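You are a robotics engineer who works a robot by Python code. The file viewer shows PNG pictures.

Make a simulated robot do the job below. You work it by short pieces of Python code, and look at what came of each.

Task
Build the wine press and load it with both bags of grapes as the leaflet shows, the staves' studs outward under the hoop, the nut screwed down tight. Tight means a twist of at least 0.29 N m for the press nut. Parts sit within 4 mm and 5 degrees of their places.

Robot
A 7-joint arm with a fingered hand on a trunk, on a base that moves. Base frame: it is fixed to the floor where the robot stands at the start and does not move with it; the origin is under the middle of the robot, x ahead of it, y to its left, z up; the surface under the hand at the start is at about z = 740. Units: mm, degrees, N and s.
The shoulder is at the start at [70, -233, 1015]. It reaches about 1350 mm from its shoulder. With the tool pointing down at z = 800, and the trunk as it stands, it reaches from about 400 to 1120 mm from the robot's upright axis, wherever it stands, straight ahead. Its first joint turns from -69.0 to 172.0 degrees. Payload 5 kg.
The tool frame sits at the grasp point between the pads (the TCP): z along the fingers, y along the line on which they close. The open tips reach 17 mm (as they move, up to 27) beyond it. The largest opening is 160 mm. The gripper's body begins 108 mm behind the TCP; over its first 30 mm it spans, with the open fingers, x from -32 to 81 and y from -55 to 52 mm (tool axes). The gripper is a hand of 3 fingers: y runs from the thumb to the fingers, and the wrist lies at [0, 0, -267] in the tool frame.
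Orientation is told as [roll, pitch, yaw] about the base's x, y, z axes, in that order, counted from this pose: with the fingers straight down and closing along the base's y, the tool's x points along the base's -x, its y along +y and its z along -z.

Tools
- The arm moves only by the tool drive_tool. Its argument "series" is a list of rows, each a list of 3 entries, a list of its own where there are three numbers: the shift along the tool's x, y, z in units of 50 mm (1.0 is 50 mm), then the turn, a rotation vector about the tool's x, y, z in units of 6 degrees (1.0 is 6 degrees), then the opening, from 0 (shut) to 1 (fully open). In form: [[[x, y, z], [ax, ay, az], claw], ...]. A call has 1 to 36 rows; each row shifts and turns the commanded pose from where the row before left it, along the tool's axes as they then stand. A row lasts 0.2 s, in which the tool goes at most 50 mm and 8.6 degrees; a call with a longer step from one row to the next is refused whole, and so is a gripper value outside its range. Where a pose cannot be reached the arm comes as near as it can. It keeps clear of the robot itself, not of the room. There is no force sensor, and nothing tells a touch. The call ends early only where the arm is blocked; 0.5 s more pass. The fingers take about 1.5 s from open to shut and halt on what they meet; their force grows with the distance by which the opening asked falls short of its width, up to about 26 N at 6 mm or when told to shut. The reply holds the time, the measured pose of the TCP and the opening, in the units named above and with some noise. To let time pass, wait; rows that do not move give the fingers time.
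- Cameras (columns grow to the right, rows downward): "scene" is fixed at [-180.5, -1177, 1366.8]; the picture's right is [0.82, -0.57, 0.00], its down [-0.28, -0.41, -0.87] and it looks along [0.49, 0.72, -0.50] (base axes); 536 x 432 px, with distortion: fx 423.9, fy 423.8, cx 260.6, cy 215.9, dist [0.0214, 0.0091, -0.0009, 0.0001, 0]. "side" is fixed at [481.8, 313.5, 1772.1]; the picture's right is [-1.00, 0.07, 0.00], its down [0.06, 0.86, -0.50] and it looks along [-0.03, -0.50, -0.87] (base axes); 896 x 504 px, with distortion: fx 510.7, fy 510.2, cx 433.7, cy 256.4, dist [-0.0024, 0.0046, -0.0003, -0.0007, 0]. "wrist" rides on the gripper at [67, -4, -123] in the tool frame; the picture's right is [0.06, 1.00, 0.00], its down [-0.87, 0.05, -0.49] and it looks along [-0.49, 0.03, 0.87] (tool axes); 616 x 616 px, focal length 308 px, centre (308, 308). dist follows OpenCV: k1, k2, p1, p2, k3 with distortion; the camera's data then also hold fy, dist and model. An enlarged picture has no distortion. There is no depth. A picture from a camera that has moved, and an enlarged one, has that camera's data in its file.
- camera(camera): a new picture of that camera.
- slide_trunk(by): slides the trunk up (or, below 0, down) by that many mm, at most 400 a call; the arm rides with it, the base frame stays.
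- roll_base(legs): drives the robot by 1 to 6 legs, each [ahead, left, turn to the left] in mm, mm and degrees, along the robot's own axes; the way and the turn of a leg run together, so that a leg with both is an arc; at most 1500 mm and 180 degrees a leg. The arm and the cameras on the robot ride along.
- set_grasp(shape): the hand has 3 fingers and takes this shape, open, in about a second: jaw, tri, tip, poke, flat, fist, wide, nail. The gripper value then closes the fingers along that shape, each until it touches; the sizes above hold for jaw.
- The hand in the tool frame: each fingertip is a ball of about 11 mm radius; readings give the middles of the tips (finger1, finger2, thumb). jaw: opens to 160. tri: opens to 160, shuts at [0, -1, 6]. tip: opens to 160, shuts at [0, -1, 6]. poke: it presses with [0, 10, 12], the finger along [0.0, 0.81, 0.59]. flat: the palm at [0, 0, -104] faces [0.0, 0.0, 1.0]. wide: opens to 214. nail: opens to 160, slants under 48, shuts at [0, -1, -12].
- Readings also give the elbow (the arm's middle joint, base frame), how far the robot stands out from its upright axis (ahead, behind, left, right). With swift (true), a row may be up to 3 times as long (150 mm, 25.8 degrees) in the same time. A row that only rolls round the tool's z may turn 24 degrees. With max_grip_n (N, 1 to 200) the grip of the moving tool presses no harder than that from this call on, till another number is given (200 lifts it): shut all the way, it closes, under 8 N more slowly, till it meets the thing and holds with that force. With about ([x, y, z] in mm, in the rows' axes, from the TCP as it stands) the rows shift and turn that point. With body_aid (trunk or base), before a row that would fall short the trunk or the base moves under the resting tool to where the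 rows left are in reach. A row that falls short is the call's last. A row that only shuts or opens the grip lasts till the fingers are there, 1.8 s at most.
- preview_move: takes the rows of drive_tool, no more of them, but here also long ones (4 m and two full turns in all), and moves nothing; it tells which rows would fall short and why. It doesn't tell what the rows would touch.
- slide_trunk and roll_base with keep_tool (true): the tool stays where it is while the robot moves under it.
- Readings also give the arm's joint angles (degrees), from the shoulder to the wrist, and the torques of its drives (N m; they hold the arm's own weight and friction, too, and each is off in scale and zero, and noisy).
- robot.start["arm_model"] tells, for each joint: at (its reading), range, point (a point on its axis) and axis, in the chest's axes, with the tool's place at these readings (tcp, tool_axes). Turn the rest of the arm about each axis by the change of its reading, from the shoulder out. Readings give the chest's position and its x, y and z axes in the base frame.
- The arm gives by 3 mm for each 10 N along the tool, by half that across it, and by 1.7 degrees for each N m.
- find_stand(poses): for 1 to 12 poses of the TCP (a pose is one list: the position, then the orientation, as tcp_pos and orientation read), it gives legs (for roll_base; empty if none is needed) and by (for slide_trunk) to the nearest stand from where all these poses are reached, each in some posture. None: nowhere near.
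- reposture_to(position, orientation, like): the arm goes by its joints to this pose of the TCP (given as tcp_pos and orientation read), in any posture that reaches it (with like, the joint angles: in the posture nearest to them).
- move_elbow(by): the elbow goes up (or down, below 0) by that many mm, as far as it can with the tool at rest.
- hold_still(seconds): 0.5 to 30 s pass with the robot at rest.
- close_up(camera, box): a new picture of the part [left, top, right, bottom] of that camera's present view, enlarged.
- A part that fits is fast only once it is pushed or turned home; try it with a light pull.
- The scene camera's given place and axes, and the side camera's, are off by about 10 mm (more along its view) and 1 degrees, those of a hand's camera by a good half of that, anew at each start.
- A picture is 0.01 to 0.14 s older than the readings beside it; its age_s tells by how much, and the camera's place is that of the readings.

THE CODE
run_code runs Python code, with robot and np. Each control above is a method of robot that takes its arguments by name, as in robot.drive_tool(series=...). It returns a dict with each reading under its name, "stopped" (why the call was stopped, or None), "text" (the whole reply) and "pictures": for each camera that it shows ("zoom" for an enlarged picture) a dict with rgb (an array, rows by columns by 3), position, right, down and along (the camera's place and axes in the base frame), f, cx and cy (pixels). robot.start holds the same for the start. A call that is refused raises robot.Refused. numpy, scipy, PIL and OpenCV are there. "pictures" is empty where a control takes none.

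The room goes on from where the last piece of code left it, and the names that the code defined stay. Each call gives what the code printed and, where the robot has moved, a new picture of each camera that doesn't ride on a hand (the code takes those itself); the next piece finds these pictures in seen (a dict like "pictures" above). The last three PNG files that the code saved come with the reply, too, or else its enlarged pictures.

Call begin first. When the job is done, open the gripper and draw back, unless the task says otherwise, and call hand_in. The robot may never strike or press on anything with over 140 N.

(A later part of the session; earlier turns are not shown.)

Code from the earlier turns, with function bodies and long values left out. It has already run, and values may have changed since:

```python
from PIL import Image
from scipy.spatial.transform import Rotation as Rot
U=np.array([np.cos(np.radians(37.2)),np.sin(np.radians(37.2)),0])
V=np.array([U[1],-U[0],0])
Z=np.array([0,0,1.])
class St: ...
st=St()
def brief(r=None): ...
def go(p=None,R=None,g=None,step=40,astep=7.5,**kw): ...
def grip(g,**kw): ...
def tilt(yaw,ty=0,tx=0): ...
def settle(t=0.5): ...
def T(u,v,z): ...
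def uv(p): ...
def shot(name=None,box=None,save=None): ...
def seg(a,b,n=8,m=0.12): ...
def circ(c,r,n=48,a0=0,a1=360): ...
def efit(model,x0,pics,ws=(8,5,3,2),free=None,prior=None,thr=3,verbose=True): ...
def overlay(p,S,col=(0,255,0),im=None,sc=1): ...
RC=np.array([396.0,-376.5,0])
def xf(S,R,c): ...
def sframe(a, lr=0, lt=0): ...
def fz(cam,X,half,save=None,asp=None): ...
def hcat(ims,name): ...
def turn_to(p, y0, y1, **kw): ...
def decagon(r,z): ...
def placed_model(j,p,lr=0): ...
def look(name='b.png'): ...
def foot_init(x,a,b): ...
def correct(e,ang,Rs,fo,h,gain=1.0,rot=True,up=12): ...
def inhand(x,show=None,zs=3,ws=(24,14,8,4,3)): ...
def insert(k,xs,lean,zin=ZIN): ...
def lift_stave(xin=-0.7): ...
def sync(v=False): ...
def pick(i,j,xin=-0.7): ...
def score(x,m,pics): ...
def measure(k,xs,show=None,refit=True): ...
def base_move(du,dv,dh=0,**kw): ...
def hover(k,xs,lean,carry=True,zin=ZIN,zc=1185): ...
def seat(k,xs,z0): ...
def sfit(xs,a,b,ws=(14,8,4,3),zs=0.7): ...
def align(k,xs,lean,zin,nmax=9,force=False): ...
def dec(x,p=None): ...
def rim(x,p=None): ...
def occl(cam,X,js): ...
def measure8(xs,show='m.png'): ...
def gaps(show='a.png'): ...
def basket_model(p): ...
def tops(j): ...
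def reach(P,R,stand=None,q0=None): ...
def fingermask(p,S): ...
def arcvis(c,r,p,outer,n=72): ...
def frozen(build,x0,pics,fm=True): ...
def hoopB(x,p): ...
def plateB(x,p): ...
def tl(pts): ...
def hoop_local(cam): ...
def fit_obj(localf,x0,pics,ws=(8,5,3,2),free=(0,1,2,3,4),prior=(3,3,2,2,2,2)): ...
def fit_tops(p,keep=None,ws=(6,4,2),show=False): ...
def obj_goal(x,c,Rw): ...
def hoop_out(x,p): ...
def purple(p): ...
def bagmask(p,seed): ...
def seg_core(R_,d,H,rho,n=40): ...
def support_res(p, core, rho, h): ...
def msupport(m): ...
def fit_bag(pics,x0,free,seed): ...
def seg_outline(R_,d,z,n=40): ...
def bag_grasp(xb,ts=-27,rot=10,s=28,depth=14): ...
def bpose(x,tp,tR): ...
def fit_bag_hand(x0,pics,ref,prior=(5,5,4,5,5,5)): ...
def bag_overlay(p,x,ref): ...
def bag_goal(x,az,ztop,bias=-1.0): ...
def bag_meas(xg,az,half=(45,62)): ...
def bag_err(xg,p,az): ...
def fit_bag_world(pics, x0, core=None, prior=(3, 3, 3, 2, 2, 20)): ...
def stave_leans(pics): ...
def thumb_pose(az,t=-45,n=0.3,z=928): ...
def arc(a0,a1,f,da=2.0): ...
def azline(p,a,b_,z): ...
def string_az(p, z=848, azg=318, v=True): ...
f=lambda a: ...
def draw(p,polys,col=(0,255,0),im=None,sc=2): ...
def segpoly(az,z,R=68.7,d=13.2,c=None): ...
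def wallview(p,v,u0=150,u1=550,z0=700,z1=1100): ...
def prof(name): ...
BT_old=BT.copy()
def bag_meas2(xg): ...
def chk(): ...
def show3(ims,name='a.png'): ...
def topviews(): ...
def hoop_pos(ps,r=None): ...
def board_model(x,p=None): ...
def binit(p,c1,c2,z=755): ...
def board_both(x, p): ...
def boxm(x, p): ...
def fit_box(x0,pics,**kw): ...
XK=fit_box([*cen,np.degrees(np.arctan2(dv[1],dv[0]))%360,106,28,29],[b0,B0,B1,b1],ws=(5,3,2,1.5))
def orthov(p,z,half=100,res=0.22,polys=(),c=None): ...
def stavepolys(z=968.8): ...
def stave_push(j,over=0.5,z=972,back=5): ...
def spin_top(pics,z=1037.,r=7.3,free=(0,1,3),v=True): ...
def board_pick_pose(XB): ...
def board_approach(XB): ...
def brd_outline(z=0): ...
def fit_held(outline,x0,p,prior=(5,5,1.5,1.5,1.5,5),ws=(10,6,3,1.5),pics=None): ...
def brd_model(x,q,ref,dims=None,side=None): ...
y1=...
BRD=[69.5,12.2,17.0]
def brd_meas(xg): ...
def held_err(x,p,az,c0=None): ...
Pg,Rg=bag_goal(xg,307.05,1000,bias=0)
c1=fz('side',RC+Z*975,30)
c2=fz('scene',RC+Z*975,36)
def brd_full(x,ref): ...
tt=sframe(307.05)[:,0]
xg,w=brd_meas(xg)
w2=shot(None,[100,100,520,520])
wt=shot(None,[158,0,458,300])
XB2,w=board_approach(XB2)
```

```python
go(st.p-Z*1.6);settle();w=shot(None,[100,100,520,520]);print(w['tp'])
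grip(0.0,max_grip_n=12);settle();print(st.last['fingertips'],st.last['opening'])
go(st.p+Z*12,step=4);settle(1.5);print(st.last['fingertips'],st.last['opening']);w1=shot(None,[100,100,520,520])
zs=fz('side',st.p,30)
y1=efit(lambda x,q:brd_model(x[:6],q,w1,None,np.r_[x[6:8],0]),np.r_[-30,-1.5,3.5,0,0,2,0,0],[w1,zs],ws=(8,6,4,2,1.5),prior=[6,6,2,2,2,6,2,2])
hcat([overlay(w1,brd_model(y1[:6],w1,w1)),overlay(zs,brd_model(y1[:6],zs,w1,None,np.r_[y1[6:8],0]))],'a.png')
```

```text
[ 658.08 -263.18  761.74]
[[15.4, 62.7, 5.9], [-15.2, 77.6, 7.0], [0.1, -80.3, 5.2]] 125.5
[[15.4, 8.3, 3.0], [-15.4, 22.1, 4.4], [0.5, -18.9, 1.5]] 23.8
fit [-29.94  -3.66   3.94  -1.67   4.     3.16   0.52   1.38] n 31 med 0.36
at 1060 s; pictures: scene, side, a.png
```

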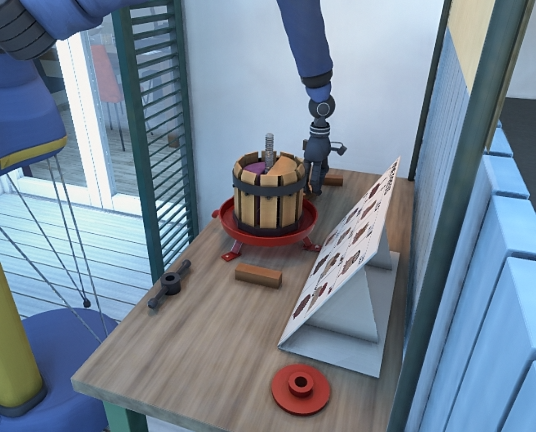

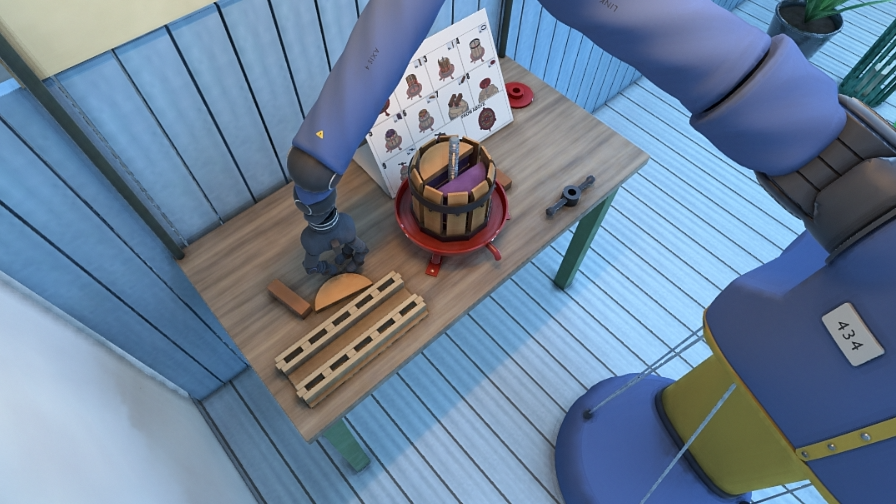

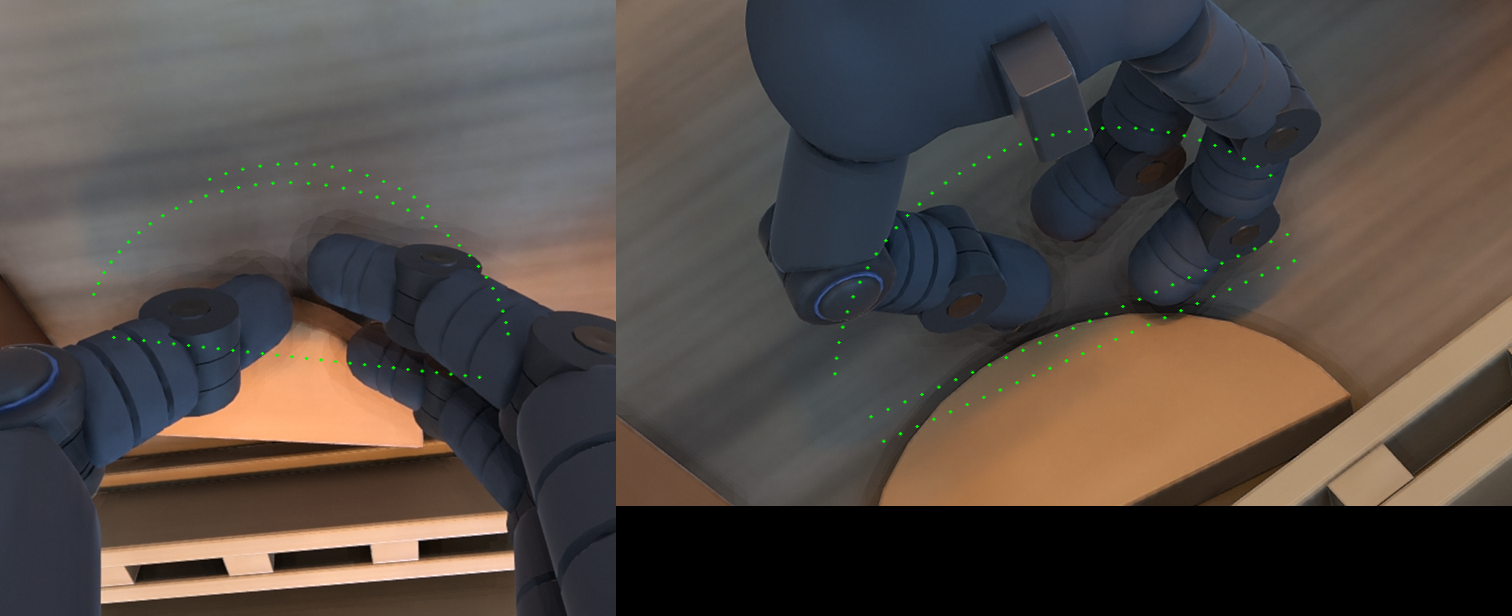

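```python
go(st.p+Z*70,step=20);go(T(370,590,900),g=1.0);settle();sync()
w0=shot('b2a')
turn_to(T(420,560,900),st.yaw,37);st.yaw=37;settle();w1=shot('b2b')
zs=fz('side',T(370,550,755),34)
hcat([w0['rgb'],w1['rgb']],'a.png');Image.fromarray(zs['rgb']).save('b.png')
```

```text
at 1067 s; pictures: scene, side, a.png, b.png
```

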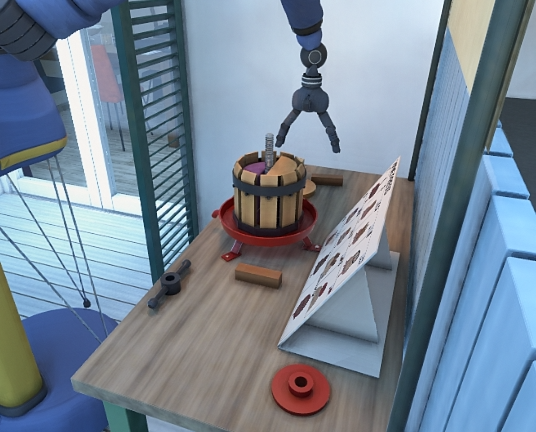

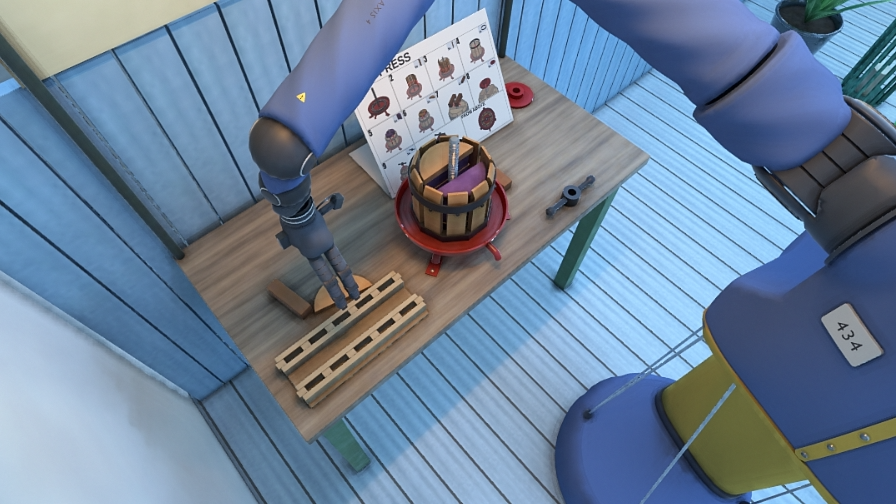

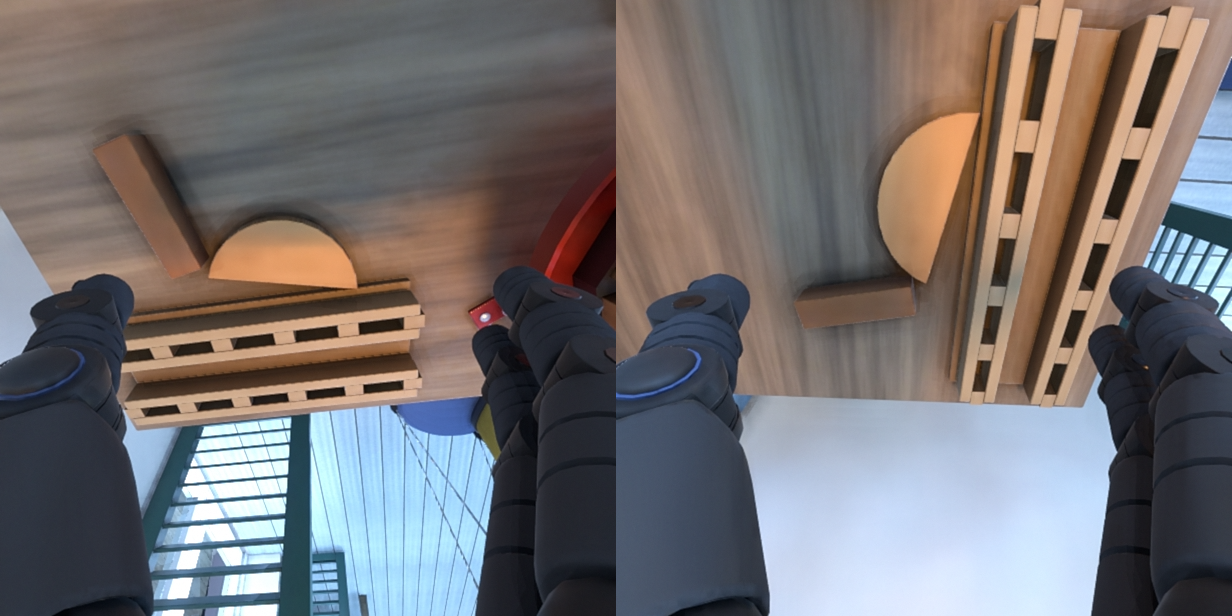

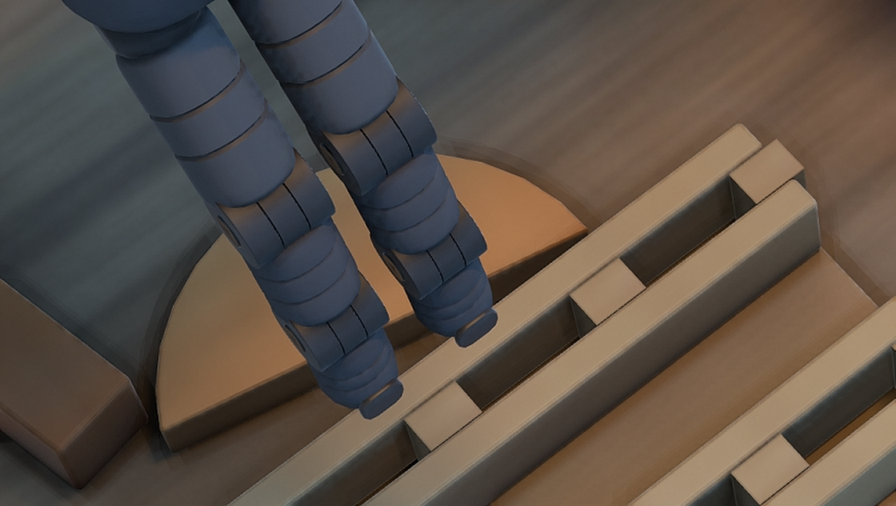

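```python
XB2=binit(w0,(209,277),(357,289),759.5);XB2=np.r_[XB2[:2],759.5,XB2[3],69.5,12.2]
XB2=efit(board_model,XB2,[w0,w1],ws=(6,4,2,1.5),free=[0,1,2,3]);print(uv(XB2[:3]))
Rb=sframe(XB2[3])
for t in (-67,-40,-23,0,67): print(t,uv(XB2[:3]+Rb@[t,12.2,0]))
XK2=fit_box(XK,[w0,w1],ws=(5,3,2,1.5),free=[0,1,3]);print(XK2-XK)
c_=T(400,540,0)
hcat([orthov(w1,z,half=90,res=0.3,c=c_,polys=[[T(300,v,0),T(500,v,0)] for v in (500,520,540)]) for z in (747,776)],'a.png')
for yaw in (205,): print(reach(T(400,570,765),tilt(yaw),q0=np.r_[st.last['joint angles'][:6],55-yaw]))
```

```text
chord 136.00529626601
fit [ 643.52 -179.02  760.41  294.32   69.5    12.2 ] n 132 med 0.24
[404.35 531.67 760.41]
-67 [466.95 558.49 760.41]
-40 [440.63 552.47 760.41]
-23 [424.05 548.69 760.41]
0 [401.63 543.56 760.41]
67 [336.32 528.63 760.41]
fit [ 767.78 -197.41  770.32  318.28  107.8    29.49   28.05] n 107 med 0.26
[-0.66 -0.34  0.    0.05  0.    0.    0.  ]
(array([ -57.,  134.,    7.,   98.,  -30.,   16., -142.]), 9, 1, np.float64(0.0), array([ 423., -328., 1466.]))
at 1067 s; pictures: a.png
```

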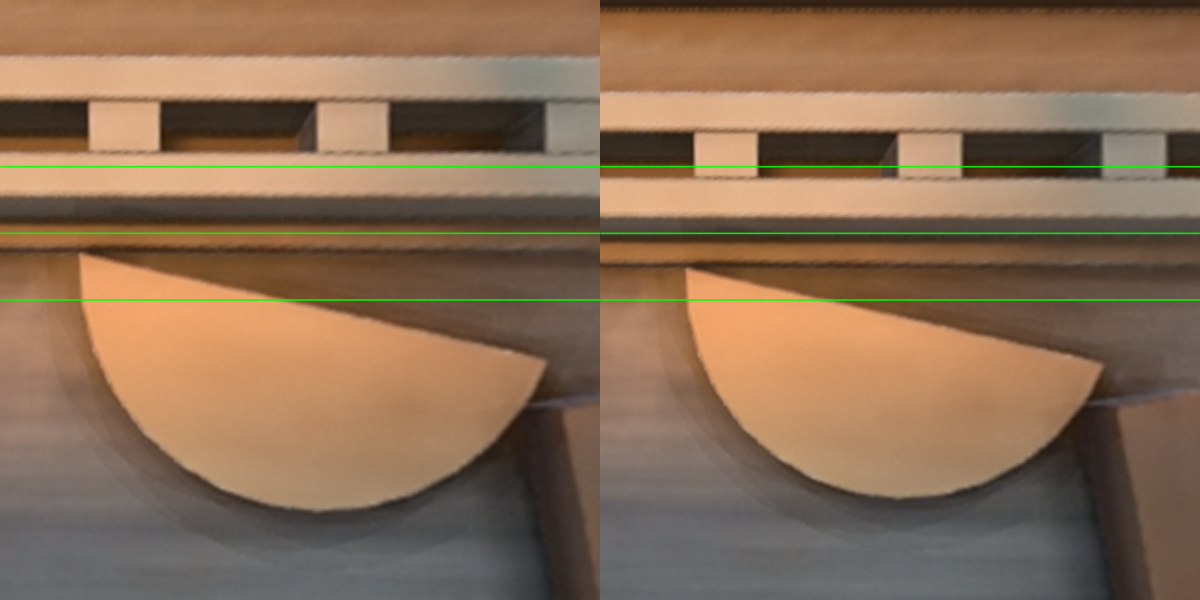

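```python
def across_pose(XB,t=-26.5,rot=-5,z=764.0,gap=2.0,half=43.5):
    Rb=sframe(XB[3]);yaw=XB[3]-90-rot;R=tilt(yaw)
    tip=np.r_[XB[:2],0]+Rb@[t,12.2-11-gap,0]
    return np.r_[(tip+R[:,1]*half)[:2],z],R,yaw
P_,R_,yaw=across_pose(XB2)
for q in ([15,43.5,6],[-15,43.5,6],[0,-43.5,5],[0,-64,-15]):
    X=P_+R_@q;l=(X-np.r_[XB2[:2],0])@sframe(XB2[3]);print(uv(X),l[:2],np.hypot(*l[:2]))
print(yaw)
turn_to(np.r_[P_[:2],900],st.yaw,yaw);st.yaw=yaw;go(P_+Z*60,R_,g=0.40);settle();sync()
w=shot(None,[120,60,500,440]);XB2=efit(board_model,XB2,[w0,w1],ws=(4,2,1.5),free=[0,1,3],verbose=False)
go(P_+Z*28,R_,step=20);settle();w=shot(None,[120,100,500,480]);e=w['tp']-P_-Z*28;print(e,st.last['fingertips']);brief()
hcat([overlay(w,board_model(XB2)),fz('side',st.p-Z*15,26)['rgb']],'a.png')
```

```text
[433.3  625.03 758.  ] [-49.03  84.56] 97.7453904316923
[403.58 620.92 758.  ] [-19.14  87.18] 89.25260951381865
[430.36 536.79 759.  ] [-26.5  -0.8] 26.51207272168665
[433.17 516.49 779.  ] [-24.71 -21.22] 32.574844153151105
209.3230823202693
[0.26 1.62 1.16] [[14.8, 43.3, 6.1], [-15.3, 41.9, 6.1], [0.5, -43.5, 4.9]]
t 1074.8 pos [ 688.5 -203.9  792.8] ori [   0.     0.  -150.9] open 64.3 q [ -54.9  135.2    7.4   96.3  -32.5   18.4 -145.9] stopped None
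at 1075 s; pictures: scene, side, a.png
```

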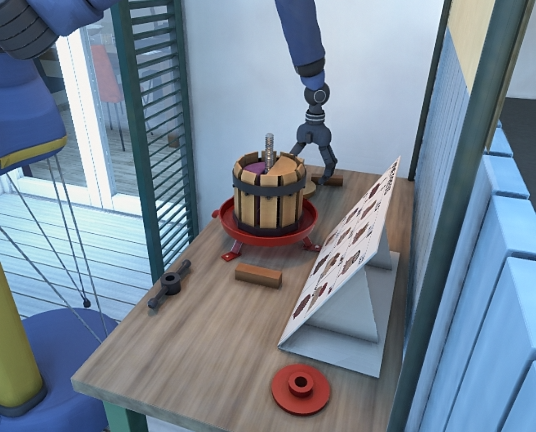

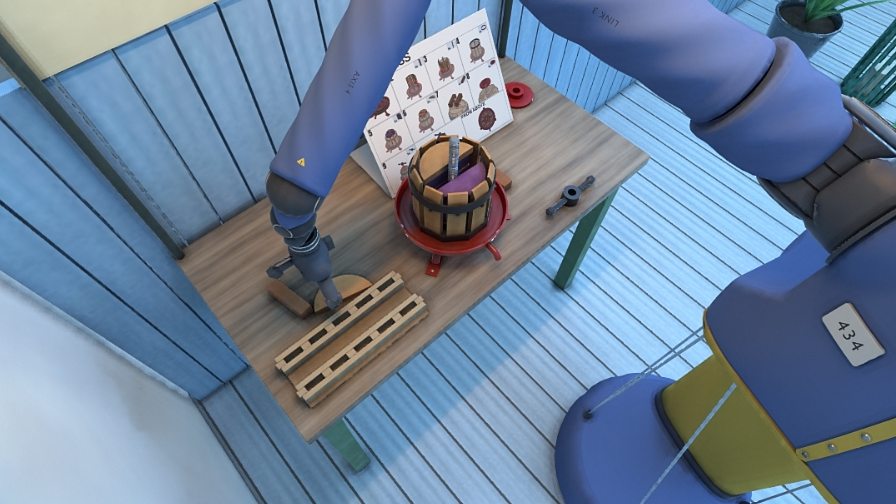

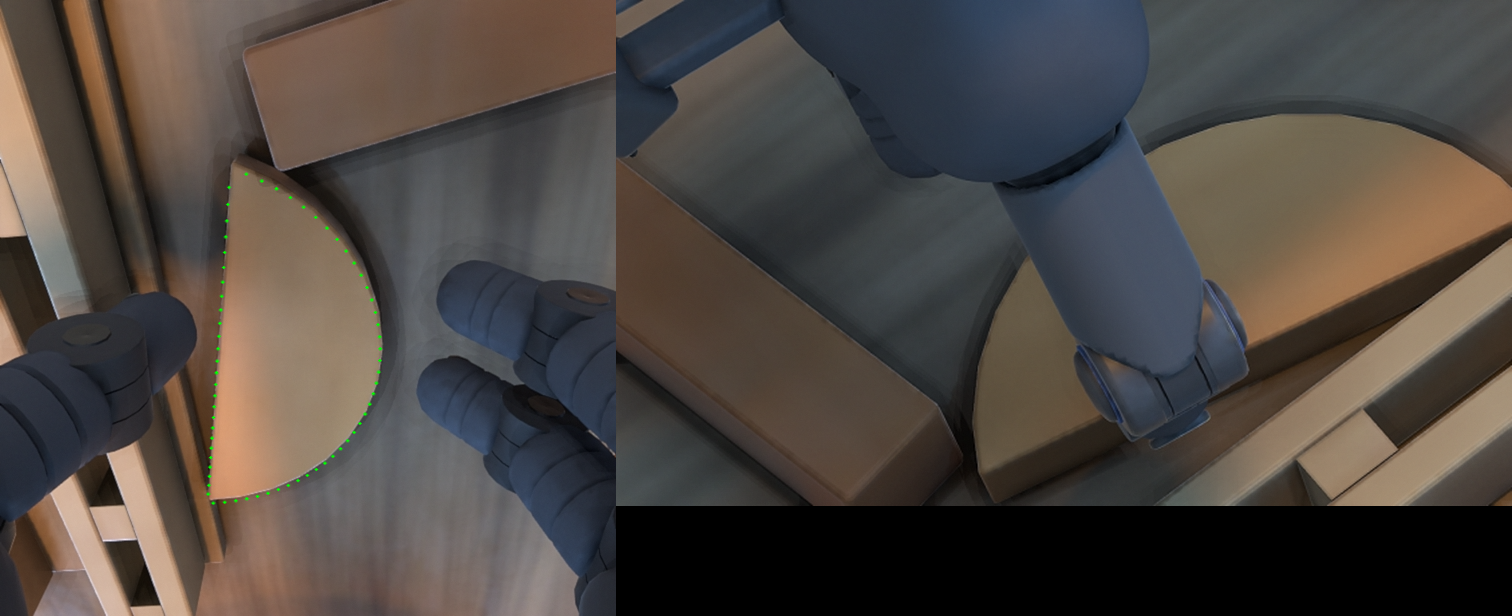

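```python
XB2=efit(board_model,XB2,[w],ws=(5,3,2,1.5),free=[0,1,3])
P_,R_,yaw=across_pose(XB2,gap=3.0,half=41.3,z=763.5)
go(P_+Z*26-e*0.6,R_,g=0.372);go(P_-e*[0.6,0.6,0.8],R_,step=6);settle();w=shot(None,[120,100,500,480]);print(w['tp']-P_,st.last['joint torques'],st.last['fingertips'])
Rr=w['tR'].T@sframe(XB2[3]);BT=BT_old;xpre=np.r_[w['tR'].T@(XB2[:3]-w['tp']),np.degrees(Rot.from_matrix(Rr@BT.T).as_rotvec())];print(xpre)
grip(0.0,max_grip_n=6);settle(1.5);print(st.last['fingertips']);wa=shot(None,[120,100,500,480])
go(st.p+Z*6,step=3);settle(1.0);print(st.last['fingertips']);wb=shot(None,[120,100,500,480])
settle(4.0);print(st.last['fingertips']);wc=shot(None,[120,100,500,480])
Image.fromarray(np.vstack([np.hstack([w['rgb'],wa['rgb']]),np.hstack([wb['rgb'],wc['rgb']])])).save('a.png')
```

```text
fit [ 645.35 -178.34  760.41  294.41   69.5    12.2 ] n 59 med 0.24
[-1.1  -0.57  1.47] [39.9, 15.76, 7.38, -5.24, 0.78, 0.62, 0.49] [[15.2, 39.8, 5.3], [-14.7, 41.4, 6.8], [-0.1, -41.1, 4.4]]
[-25.17 -41.83   4.88  -0.42   0.06   5.2 ]
[[15.9, 24.6, 6.2], [-15.4, 37.0, 5.7], [0.2, -36.1, 5.4]]
[[15.9, 24.6, 6.2], [-15.4, 36.7, 6.0], [0.2, -36.1, 5.4]]
[[15.9, 24.6, 6.2], [-15.4, 36.7, 6.0], [0.2, -36.1, 5.4]]
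at 1085 s; pictures: scene, side, a.png
```

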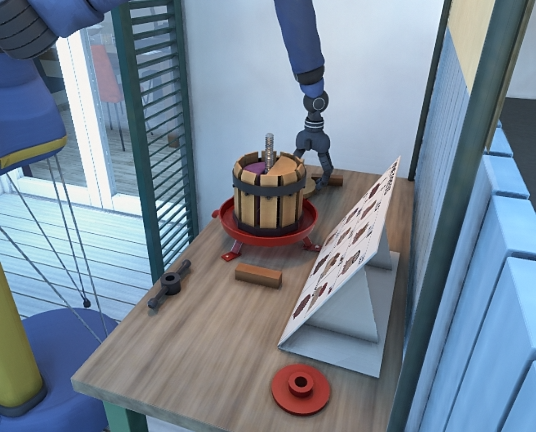

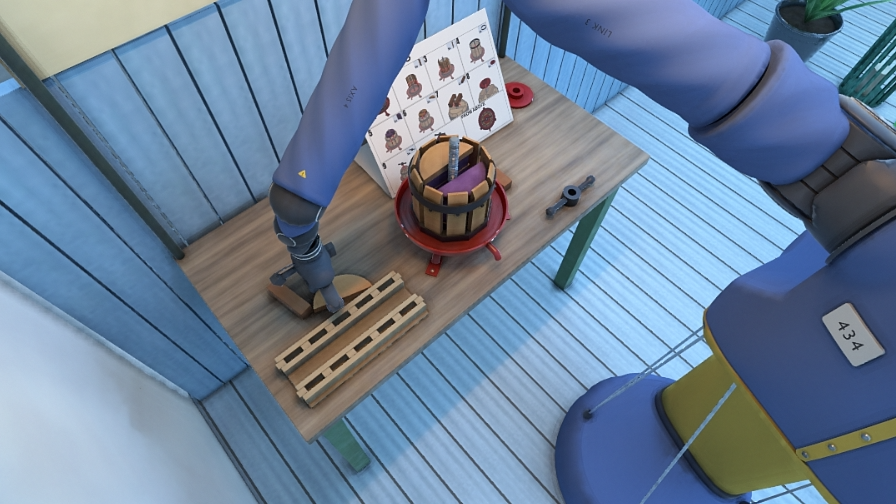

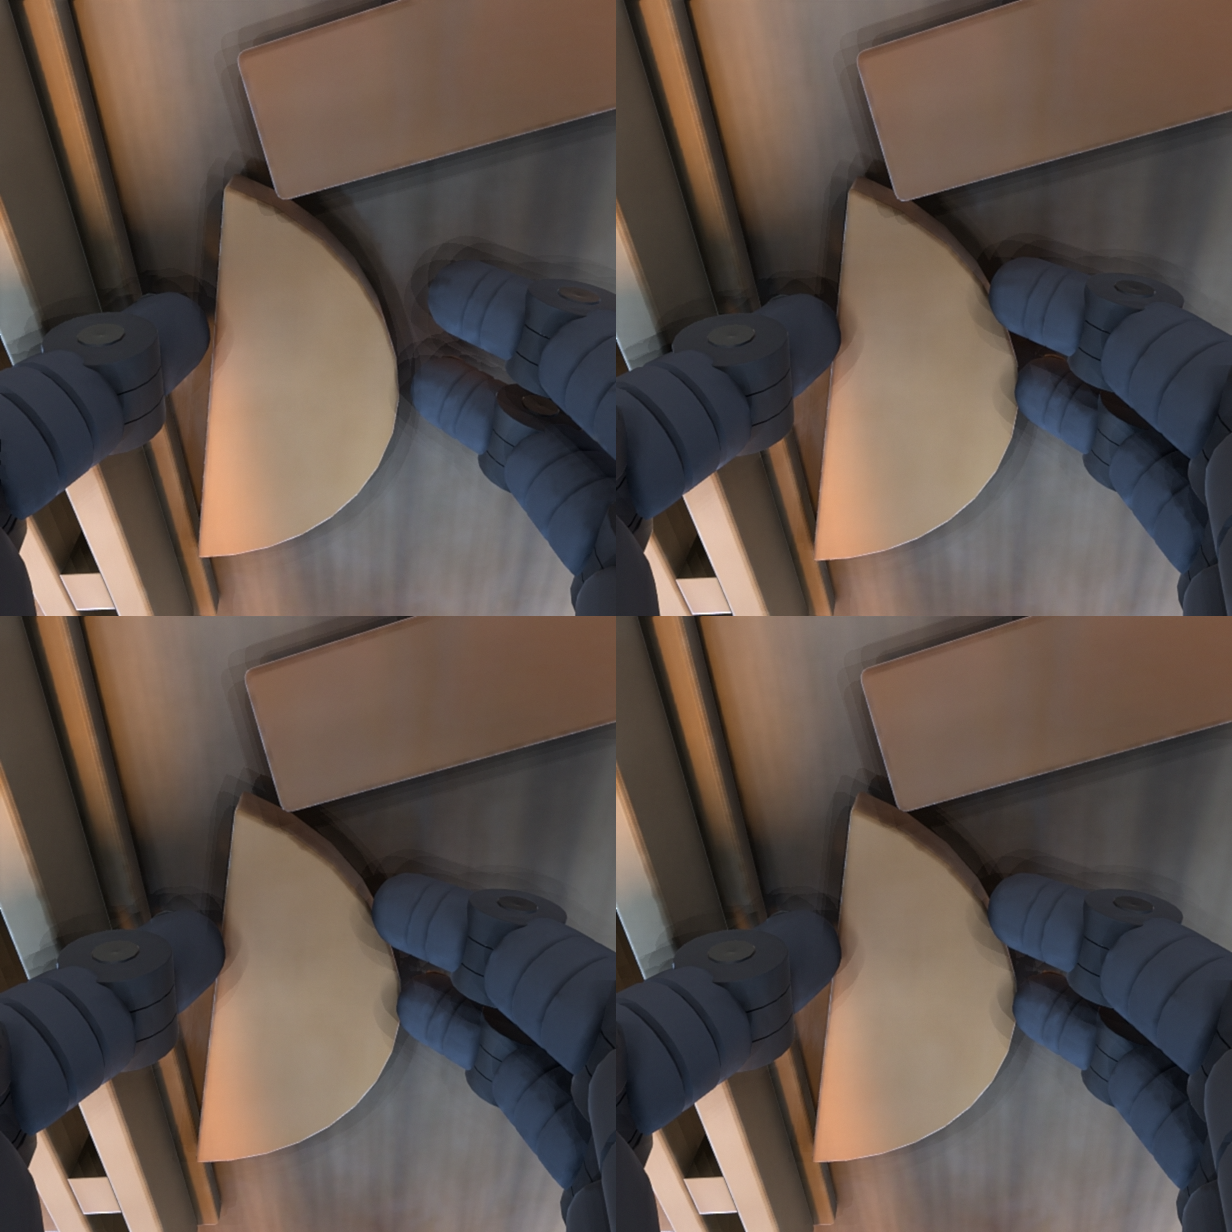

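```python
go(st.p+Z*4-U*3,step=3);go(st.p+Z*6-U*25+V*25,step=8);go(st.p-U*20+V*50,step=12);settle(1.0);print(st.last['fingertips'])
w1=shot(None,[120,100,500,480]);zs=fz('side',st.p,28);zc=fz('scene',st.p,24)
def brd_model2(x,q,ref,side=None):
    R_,d,h=BRD;R,c=bpose(x,ref['tp'],ref['tR'])
    if q is ref: S=[circ([0,0,0],R_,14,22,85),circ([0,0,0],R_,6,135,160),seg([-62,d,0],[-45,d,0],5,0.02),seg([-8,d,0],[62,d,0],16,0.02)]
    else: S=[circ([0,0,0],R_,20,22,90),seg([-5,d,0],[62,d,0],16,0.02),seg([-5,d,-h],[62,d,-h],16,0.02),seg([-62,d,0],[-48,d,0],5,0.02),seg([-62,d,-h],[-48,d,-h],5,0.02)]
    S=xf(np.vstack(S),R,c)
    if q is not ref and side is not None: S[:,:3]+=side
    return S
y1=efit(lambda x,q:brd_model2(x[:6],q,w1,np.r_[x[6:8],0]),np.r_[xpre+[0,0,0,0,2,0],0,0],[w1,zs],ws=(8,6,4,2,1.5),prior=[6,6,2,4,4,6,2,2])
hcat([overlay(w1,brd_model2(y1[:6],w1,w1)),overlay(zs,brd_model2(y1[:6],zs,w1,np.r_[y1[6:8],0]))],'a.png');Image.fromarray(zc['rgb']).save('b.png')
```

```text
[[14.8, 5.3, 5.9], [-15.1, 6.1, 5.5], [0.0, -8.2, 4.0]]
fit [-24.21 -42.51   5.13  -3.62   1.13  -2.84  -0.56   0.83] n 25 med 0.28
at 1090 s; pictures: scene, side, a.png, b.png
```

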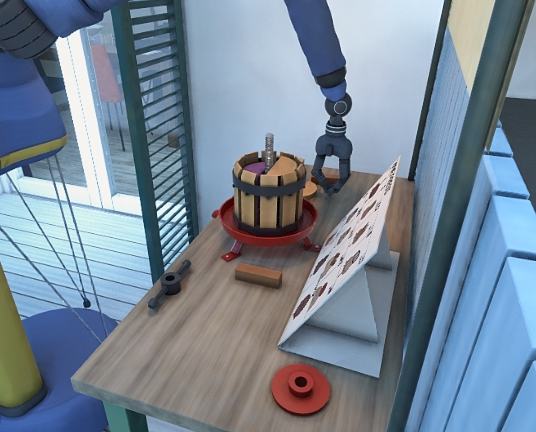

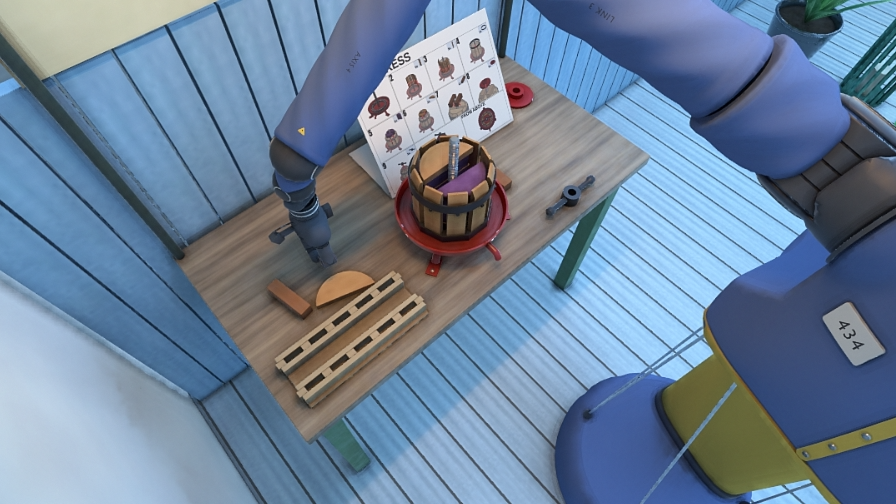

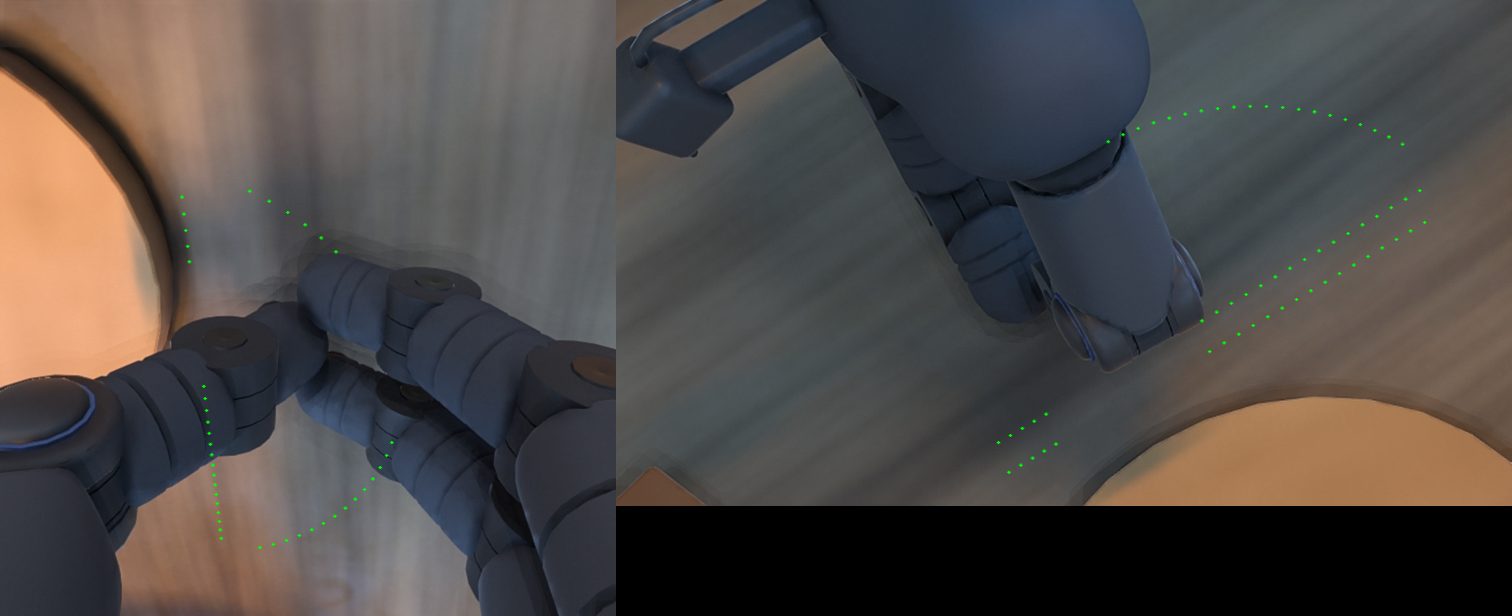

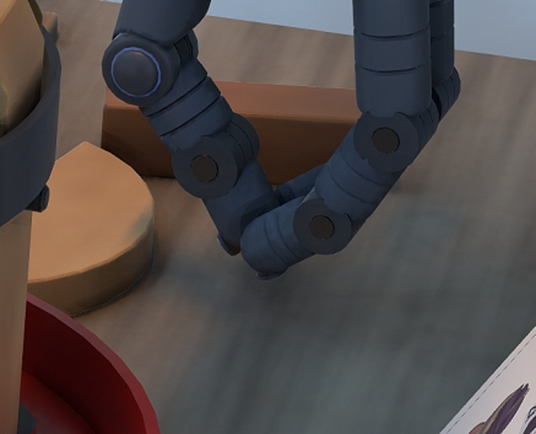

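```python
go(st.p+Z*70,step=25);go(T(400,570,880),g=1.0);settle();sync();w0=shot('b2c')
Image.fromarray(w0['rgb']).save('a.png')
Image.fromarray(orthov(w0,760,half=100,res=0.25,c=T(390,560,0),polys=[[T(300,v,0),T(500,v,0)] for v in (520,560,600)]+[[T(u,500,0),T(u,620,0)] for u in (330,390,450)])).save('b.png')
```

```text
at 1094 s; pictures: scene, side, a.png, b.png
```

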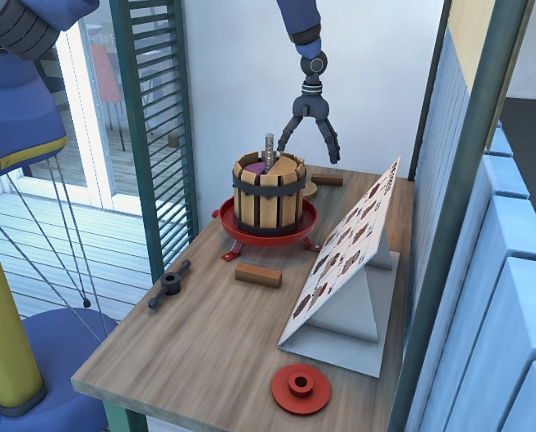

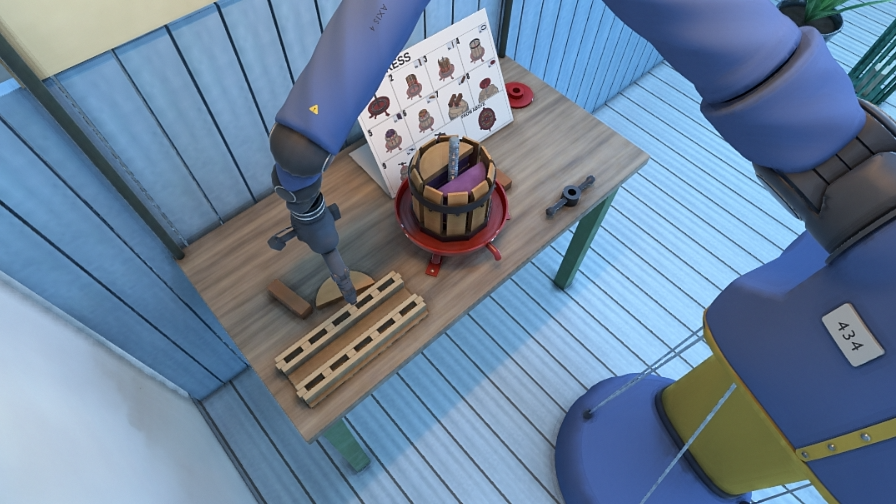

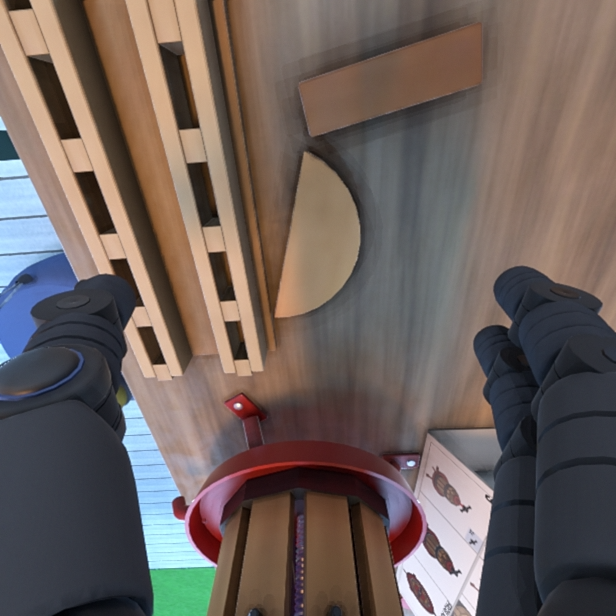

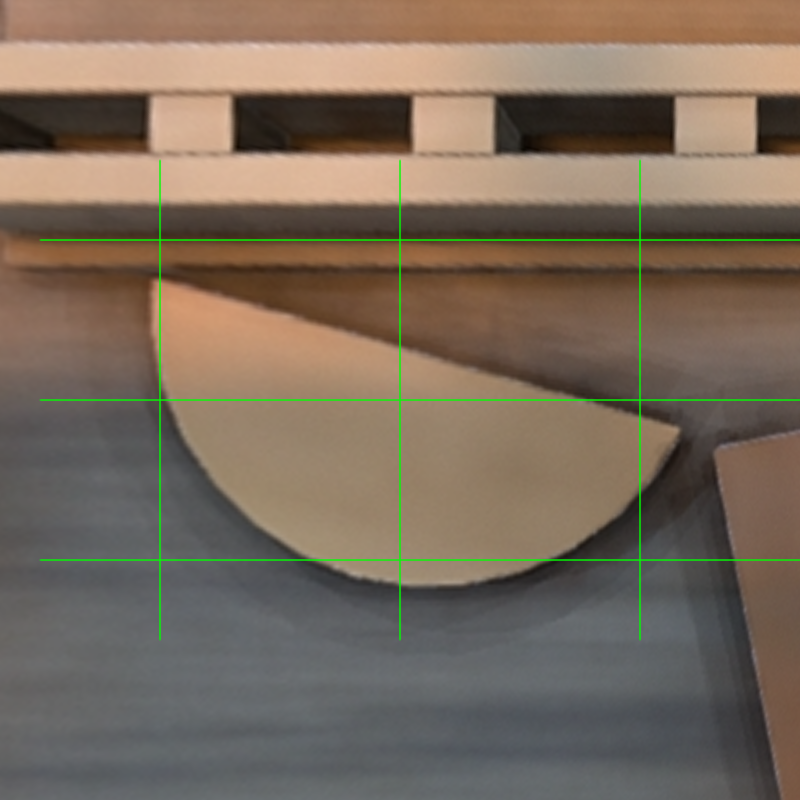

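```python
XB2=binit(w0,(305,151),(275,318),760);XB2=np.r_[XB2[:2],760,XB2[3],69.5,12.2]
XB2=efit(board_model,XB2,[w0],ws=(5,3,2,1.5),free=[0,1,3])
P_,R_,yaw=across_pose(XB2,gap=3.0,half=41.3,z=763.5);st.yaw=yaw
go(P_+Z*60,R_,g=0.372);go(P_+Z*28,step=20);settle();w=shot(None,[120,100,500,480]);e=w['tp']-P_-Z*28
XB2=efit(board_model,XB2,[w],ws=(5,3,2,1.5),free=[0,1,3])
P_,R_,yaw=across_pose(XB2,t=-26,gap=2.5,half=41.3,z=763.5)
go(P_+Z*3-e*[0.7,0.7,1],R_,step=6)
for k in range(6):
    go(st.p-Z*1.5);settle();w=shot();print((w['tp']-P_).round(2),round(w['tp'][2]-st.p[2],2),st.last['joint torques'])
    if abs(st.last['joint torques'][3]+7)>5: break
w=shot(None,[120,100,500,480]);zc=fz('scene',st.p,20)
hcat([overlay(w,board_model(XB2)),zc['rgb']],'a.png')
```

```text
chord 137.96214824418192
fit [ 641.57 -186.88  760.    291.28   69.5    12.2 ] n 66 med 0.25
fit [ 640.91 -187.69  760.    291.19   69.5    12.2 ] n 62 med 0.32
[-0.8   0.69  1.62] -0.41 [41.77, 16.63, 7.74, -7.96, 0.28, -0.07, 0.53]
[-0.47  0.12 -0.59] -1.12 [41.94, 16.27, 7.21, -7.95, 0.34, -0.15, 0.49]
[ 0.21 -0.38 -2.25] -1.28 [42.18, 16.27, 7.15, -7.57, 0.31, -0.06, 0.62]
[-0.62 -0.52 -3.72] -1.25 [41.51, 17.37, 6.93, -7.76, 0.32, -0.04, 0.54]
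[ 0.17  0.57 -4.13] -0.16 [42.71, 17.31, 7.71, -7.82, 0.14, -0.07, 0.6]
[-0.22  0.17 -4.55] 0.92 [40.72, 15.42, 6.75, -7.66, 0.79, -0.3, 0.46]
at 1104 s; pictures: scene, side, a.png
```

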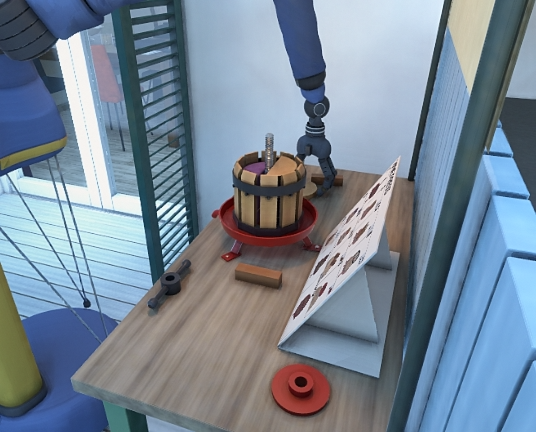

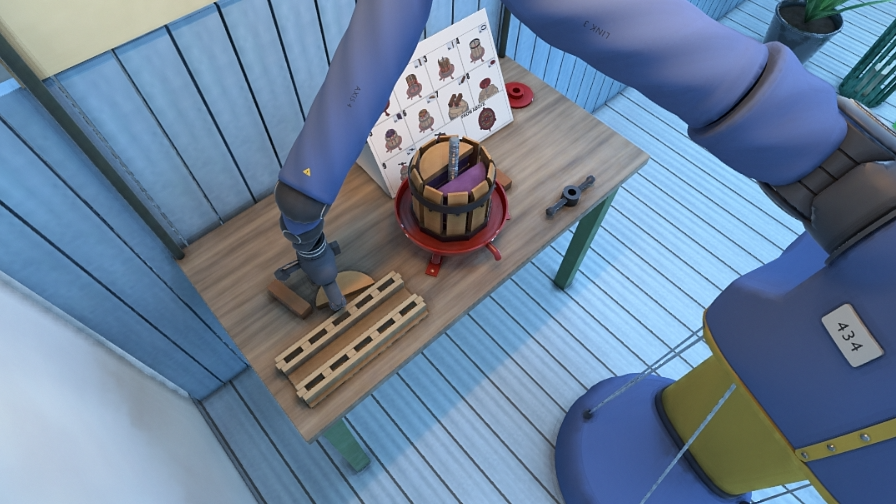

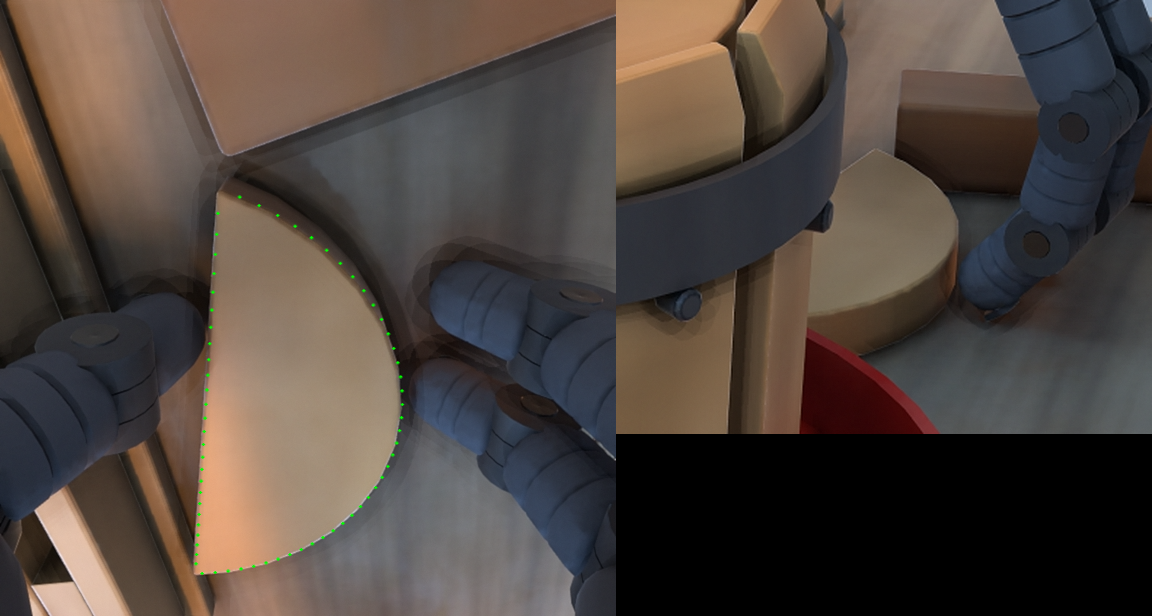

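```python
go(st.p+Z*2.8);settle();w=shot(None,[120,100,500,480]);print(w['tp'],st.last['joint torques'])
Rr=w['tR'].T@sframe(XB2[3]);xpre=np.r_[w['tR'].T@(XB2[:3]-w['tp']),np.degrees(Rot.from_matrix(Rr@BT.T).as_rotvec())];print(xpre)
grip(0.0,max_grip_n=9);settle(1.5);print(st.last['fingertips']);wa=shot(None,[120,100,500,480])
go(st.p+Z*3,step=3);go(st.p+Z*2-U*25+V*40,step=8);go(st.p-U*10+V*40,step=12);settle(1.0);print(st.last['fingertips'])
go(st.p+Z*10,step=4);settle(1.0);print(st.last['fingertips']);wb=shot(None,[120,100,500,480])
settle(3.0);print(st.last['fingertips']);w1=shot(None,[120,100,500,480]);zs=fz('side',st.p,28);zc=fz('scene',st.p,22)
y1=efit(lambda x,q:brd_model2(x[:6],q,w1,np.r_[x[6:8],0]),np.r_[xpre+[0,0,0,0,1,0],0,0],[w1,zs],ws=(8,6,4,2,1.5),prior=[6,6,2,4,4,6,2,2])
hcat([wa['rgb'],wb['rgb'],overlay(w1,brd_model2(y1[:6],w1,w1))],'a.png');hcat([zc['rgb'],overlay(zs,brd_model2(y1[:6],zs,w1,np.r_[y1[6:8],0]))],'b.png')
```

```text
[ 681.94 -213.77  759.51] [41.75, 16.45, 7.11, -7.55, 0.27, -0.05, 0.57]
[-25.27 -41.54  -0.44  -0.22  -0.23   5.06]
[[14.2, 25.6, 5.8], [-14.8, 36.1, 6.2], [0.1, -35.7, 4.0]]
[[14.2, 25.6, 5.8], [-14.8, 36.1, 6.2], [0.1, -35.7, 4.0]]
[[14.2, 25.6, 5.8], [-14.8, 36.1, 6.2], [0.1, -35.7, 4.0]]
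[[14.2, 25.6, 5.8], [-14.8, 36.1, 6.2], [0.1, -35.7, 4.0]]
fit [-26.95 -41.9    1.7   -0.9    2.12   7.09  -0.66   0.16] n 111 med 0.24
at 1117 s; pictures: scene, side, a.png, b.png
```

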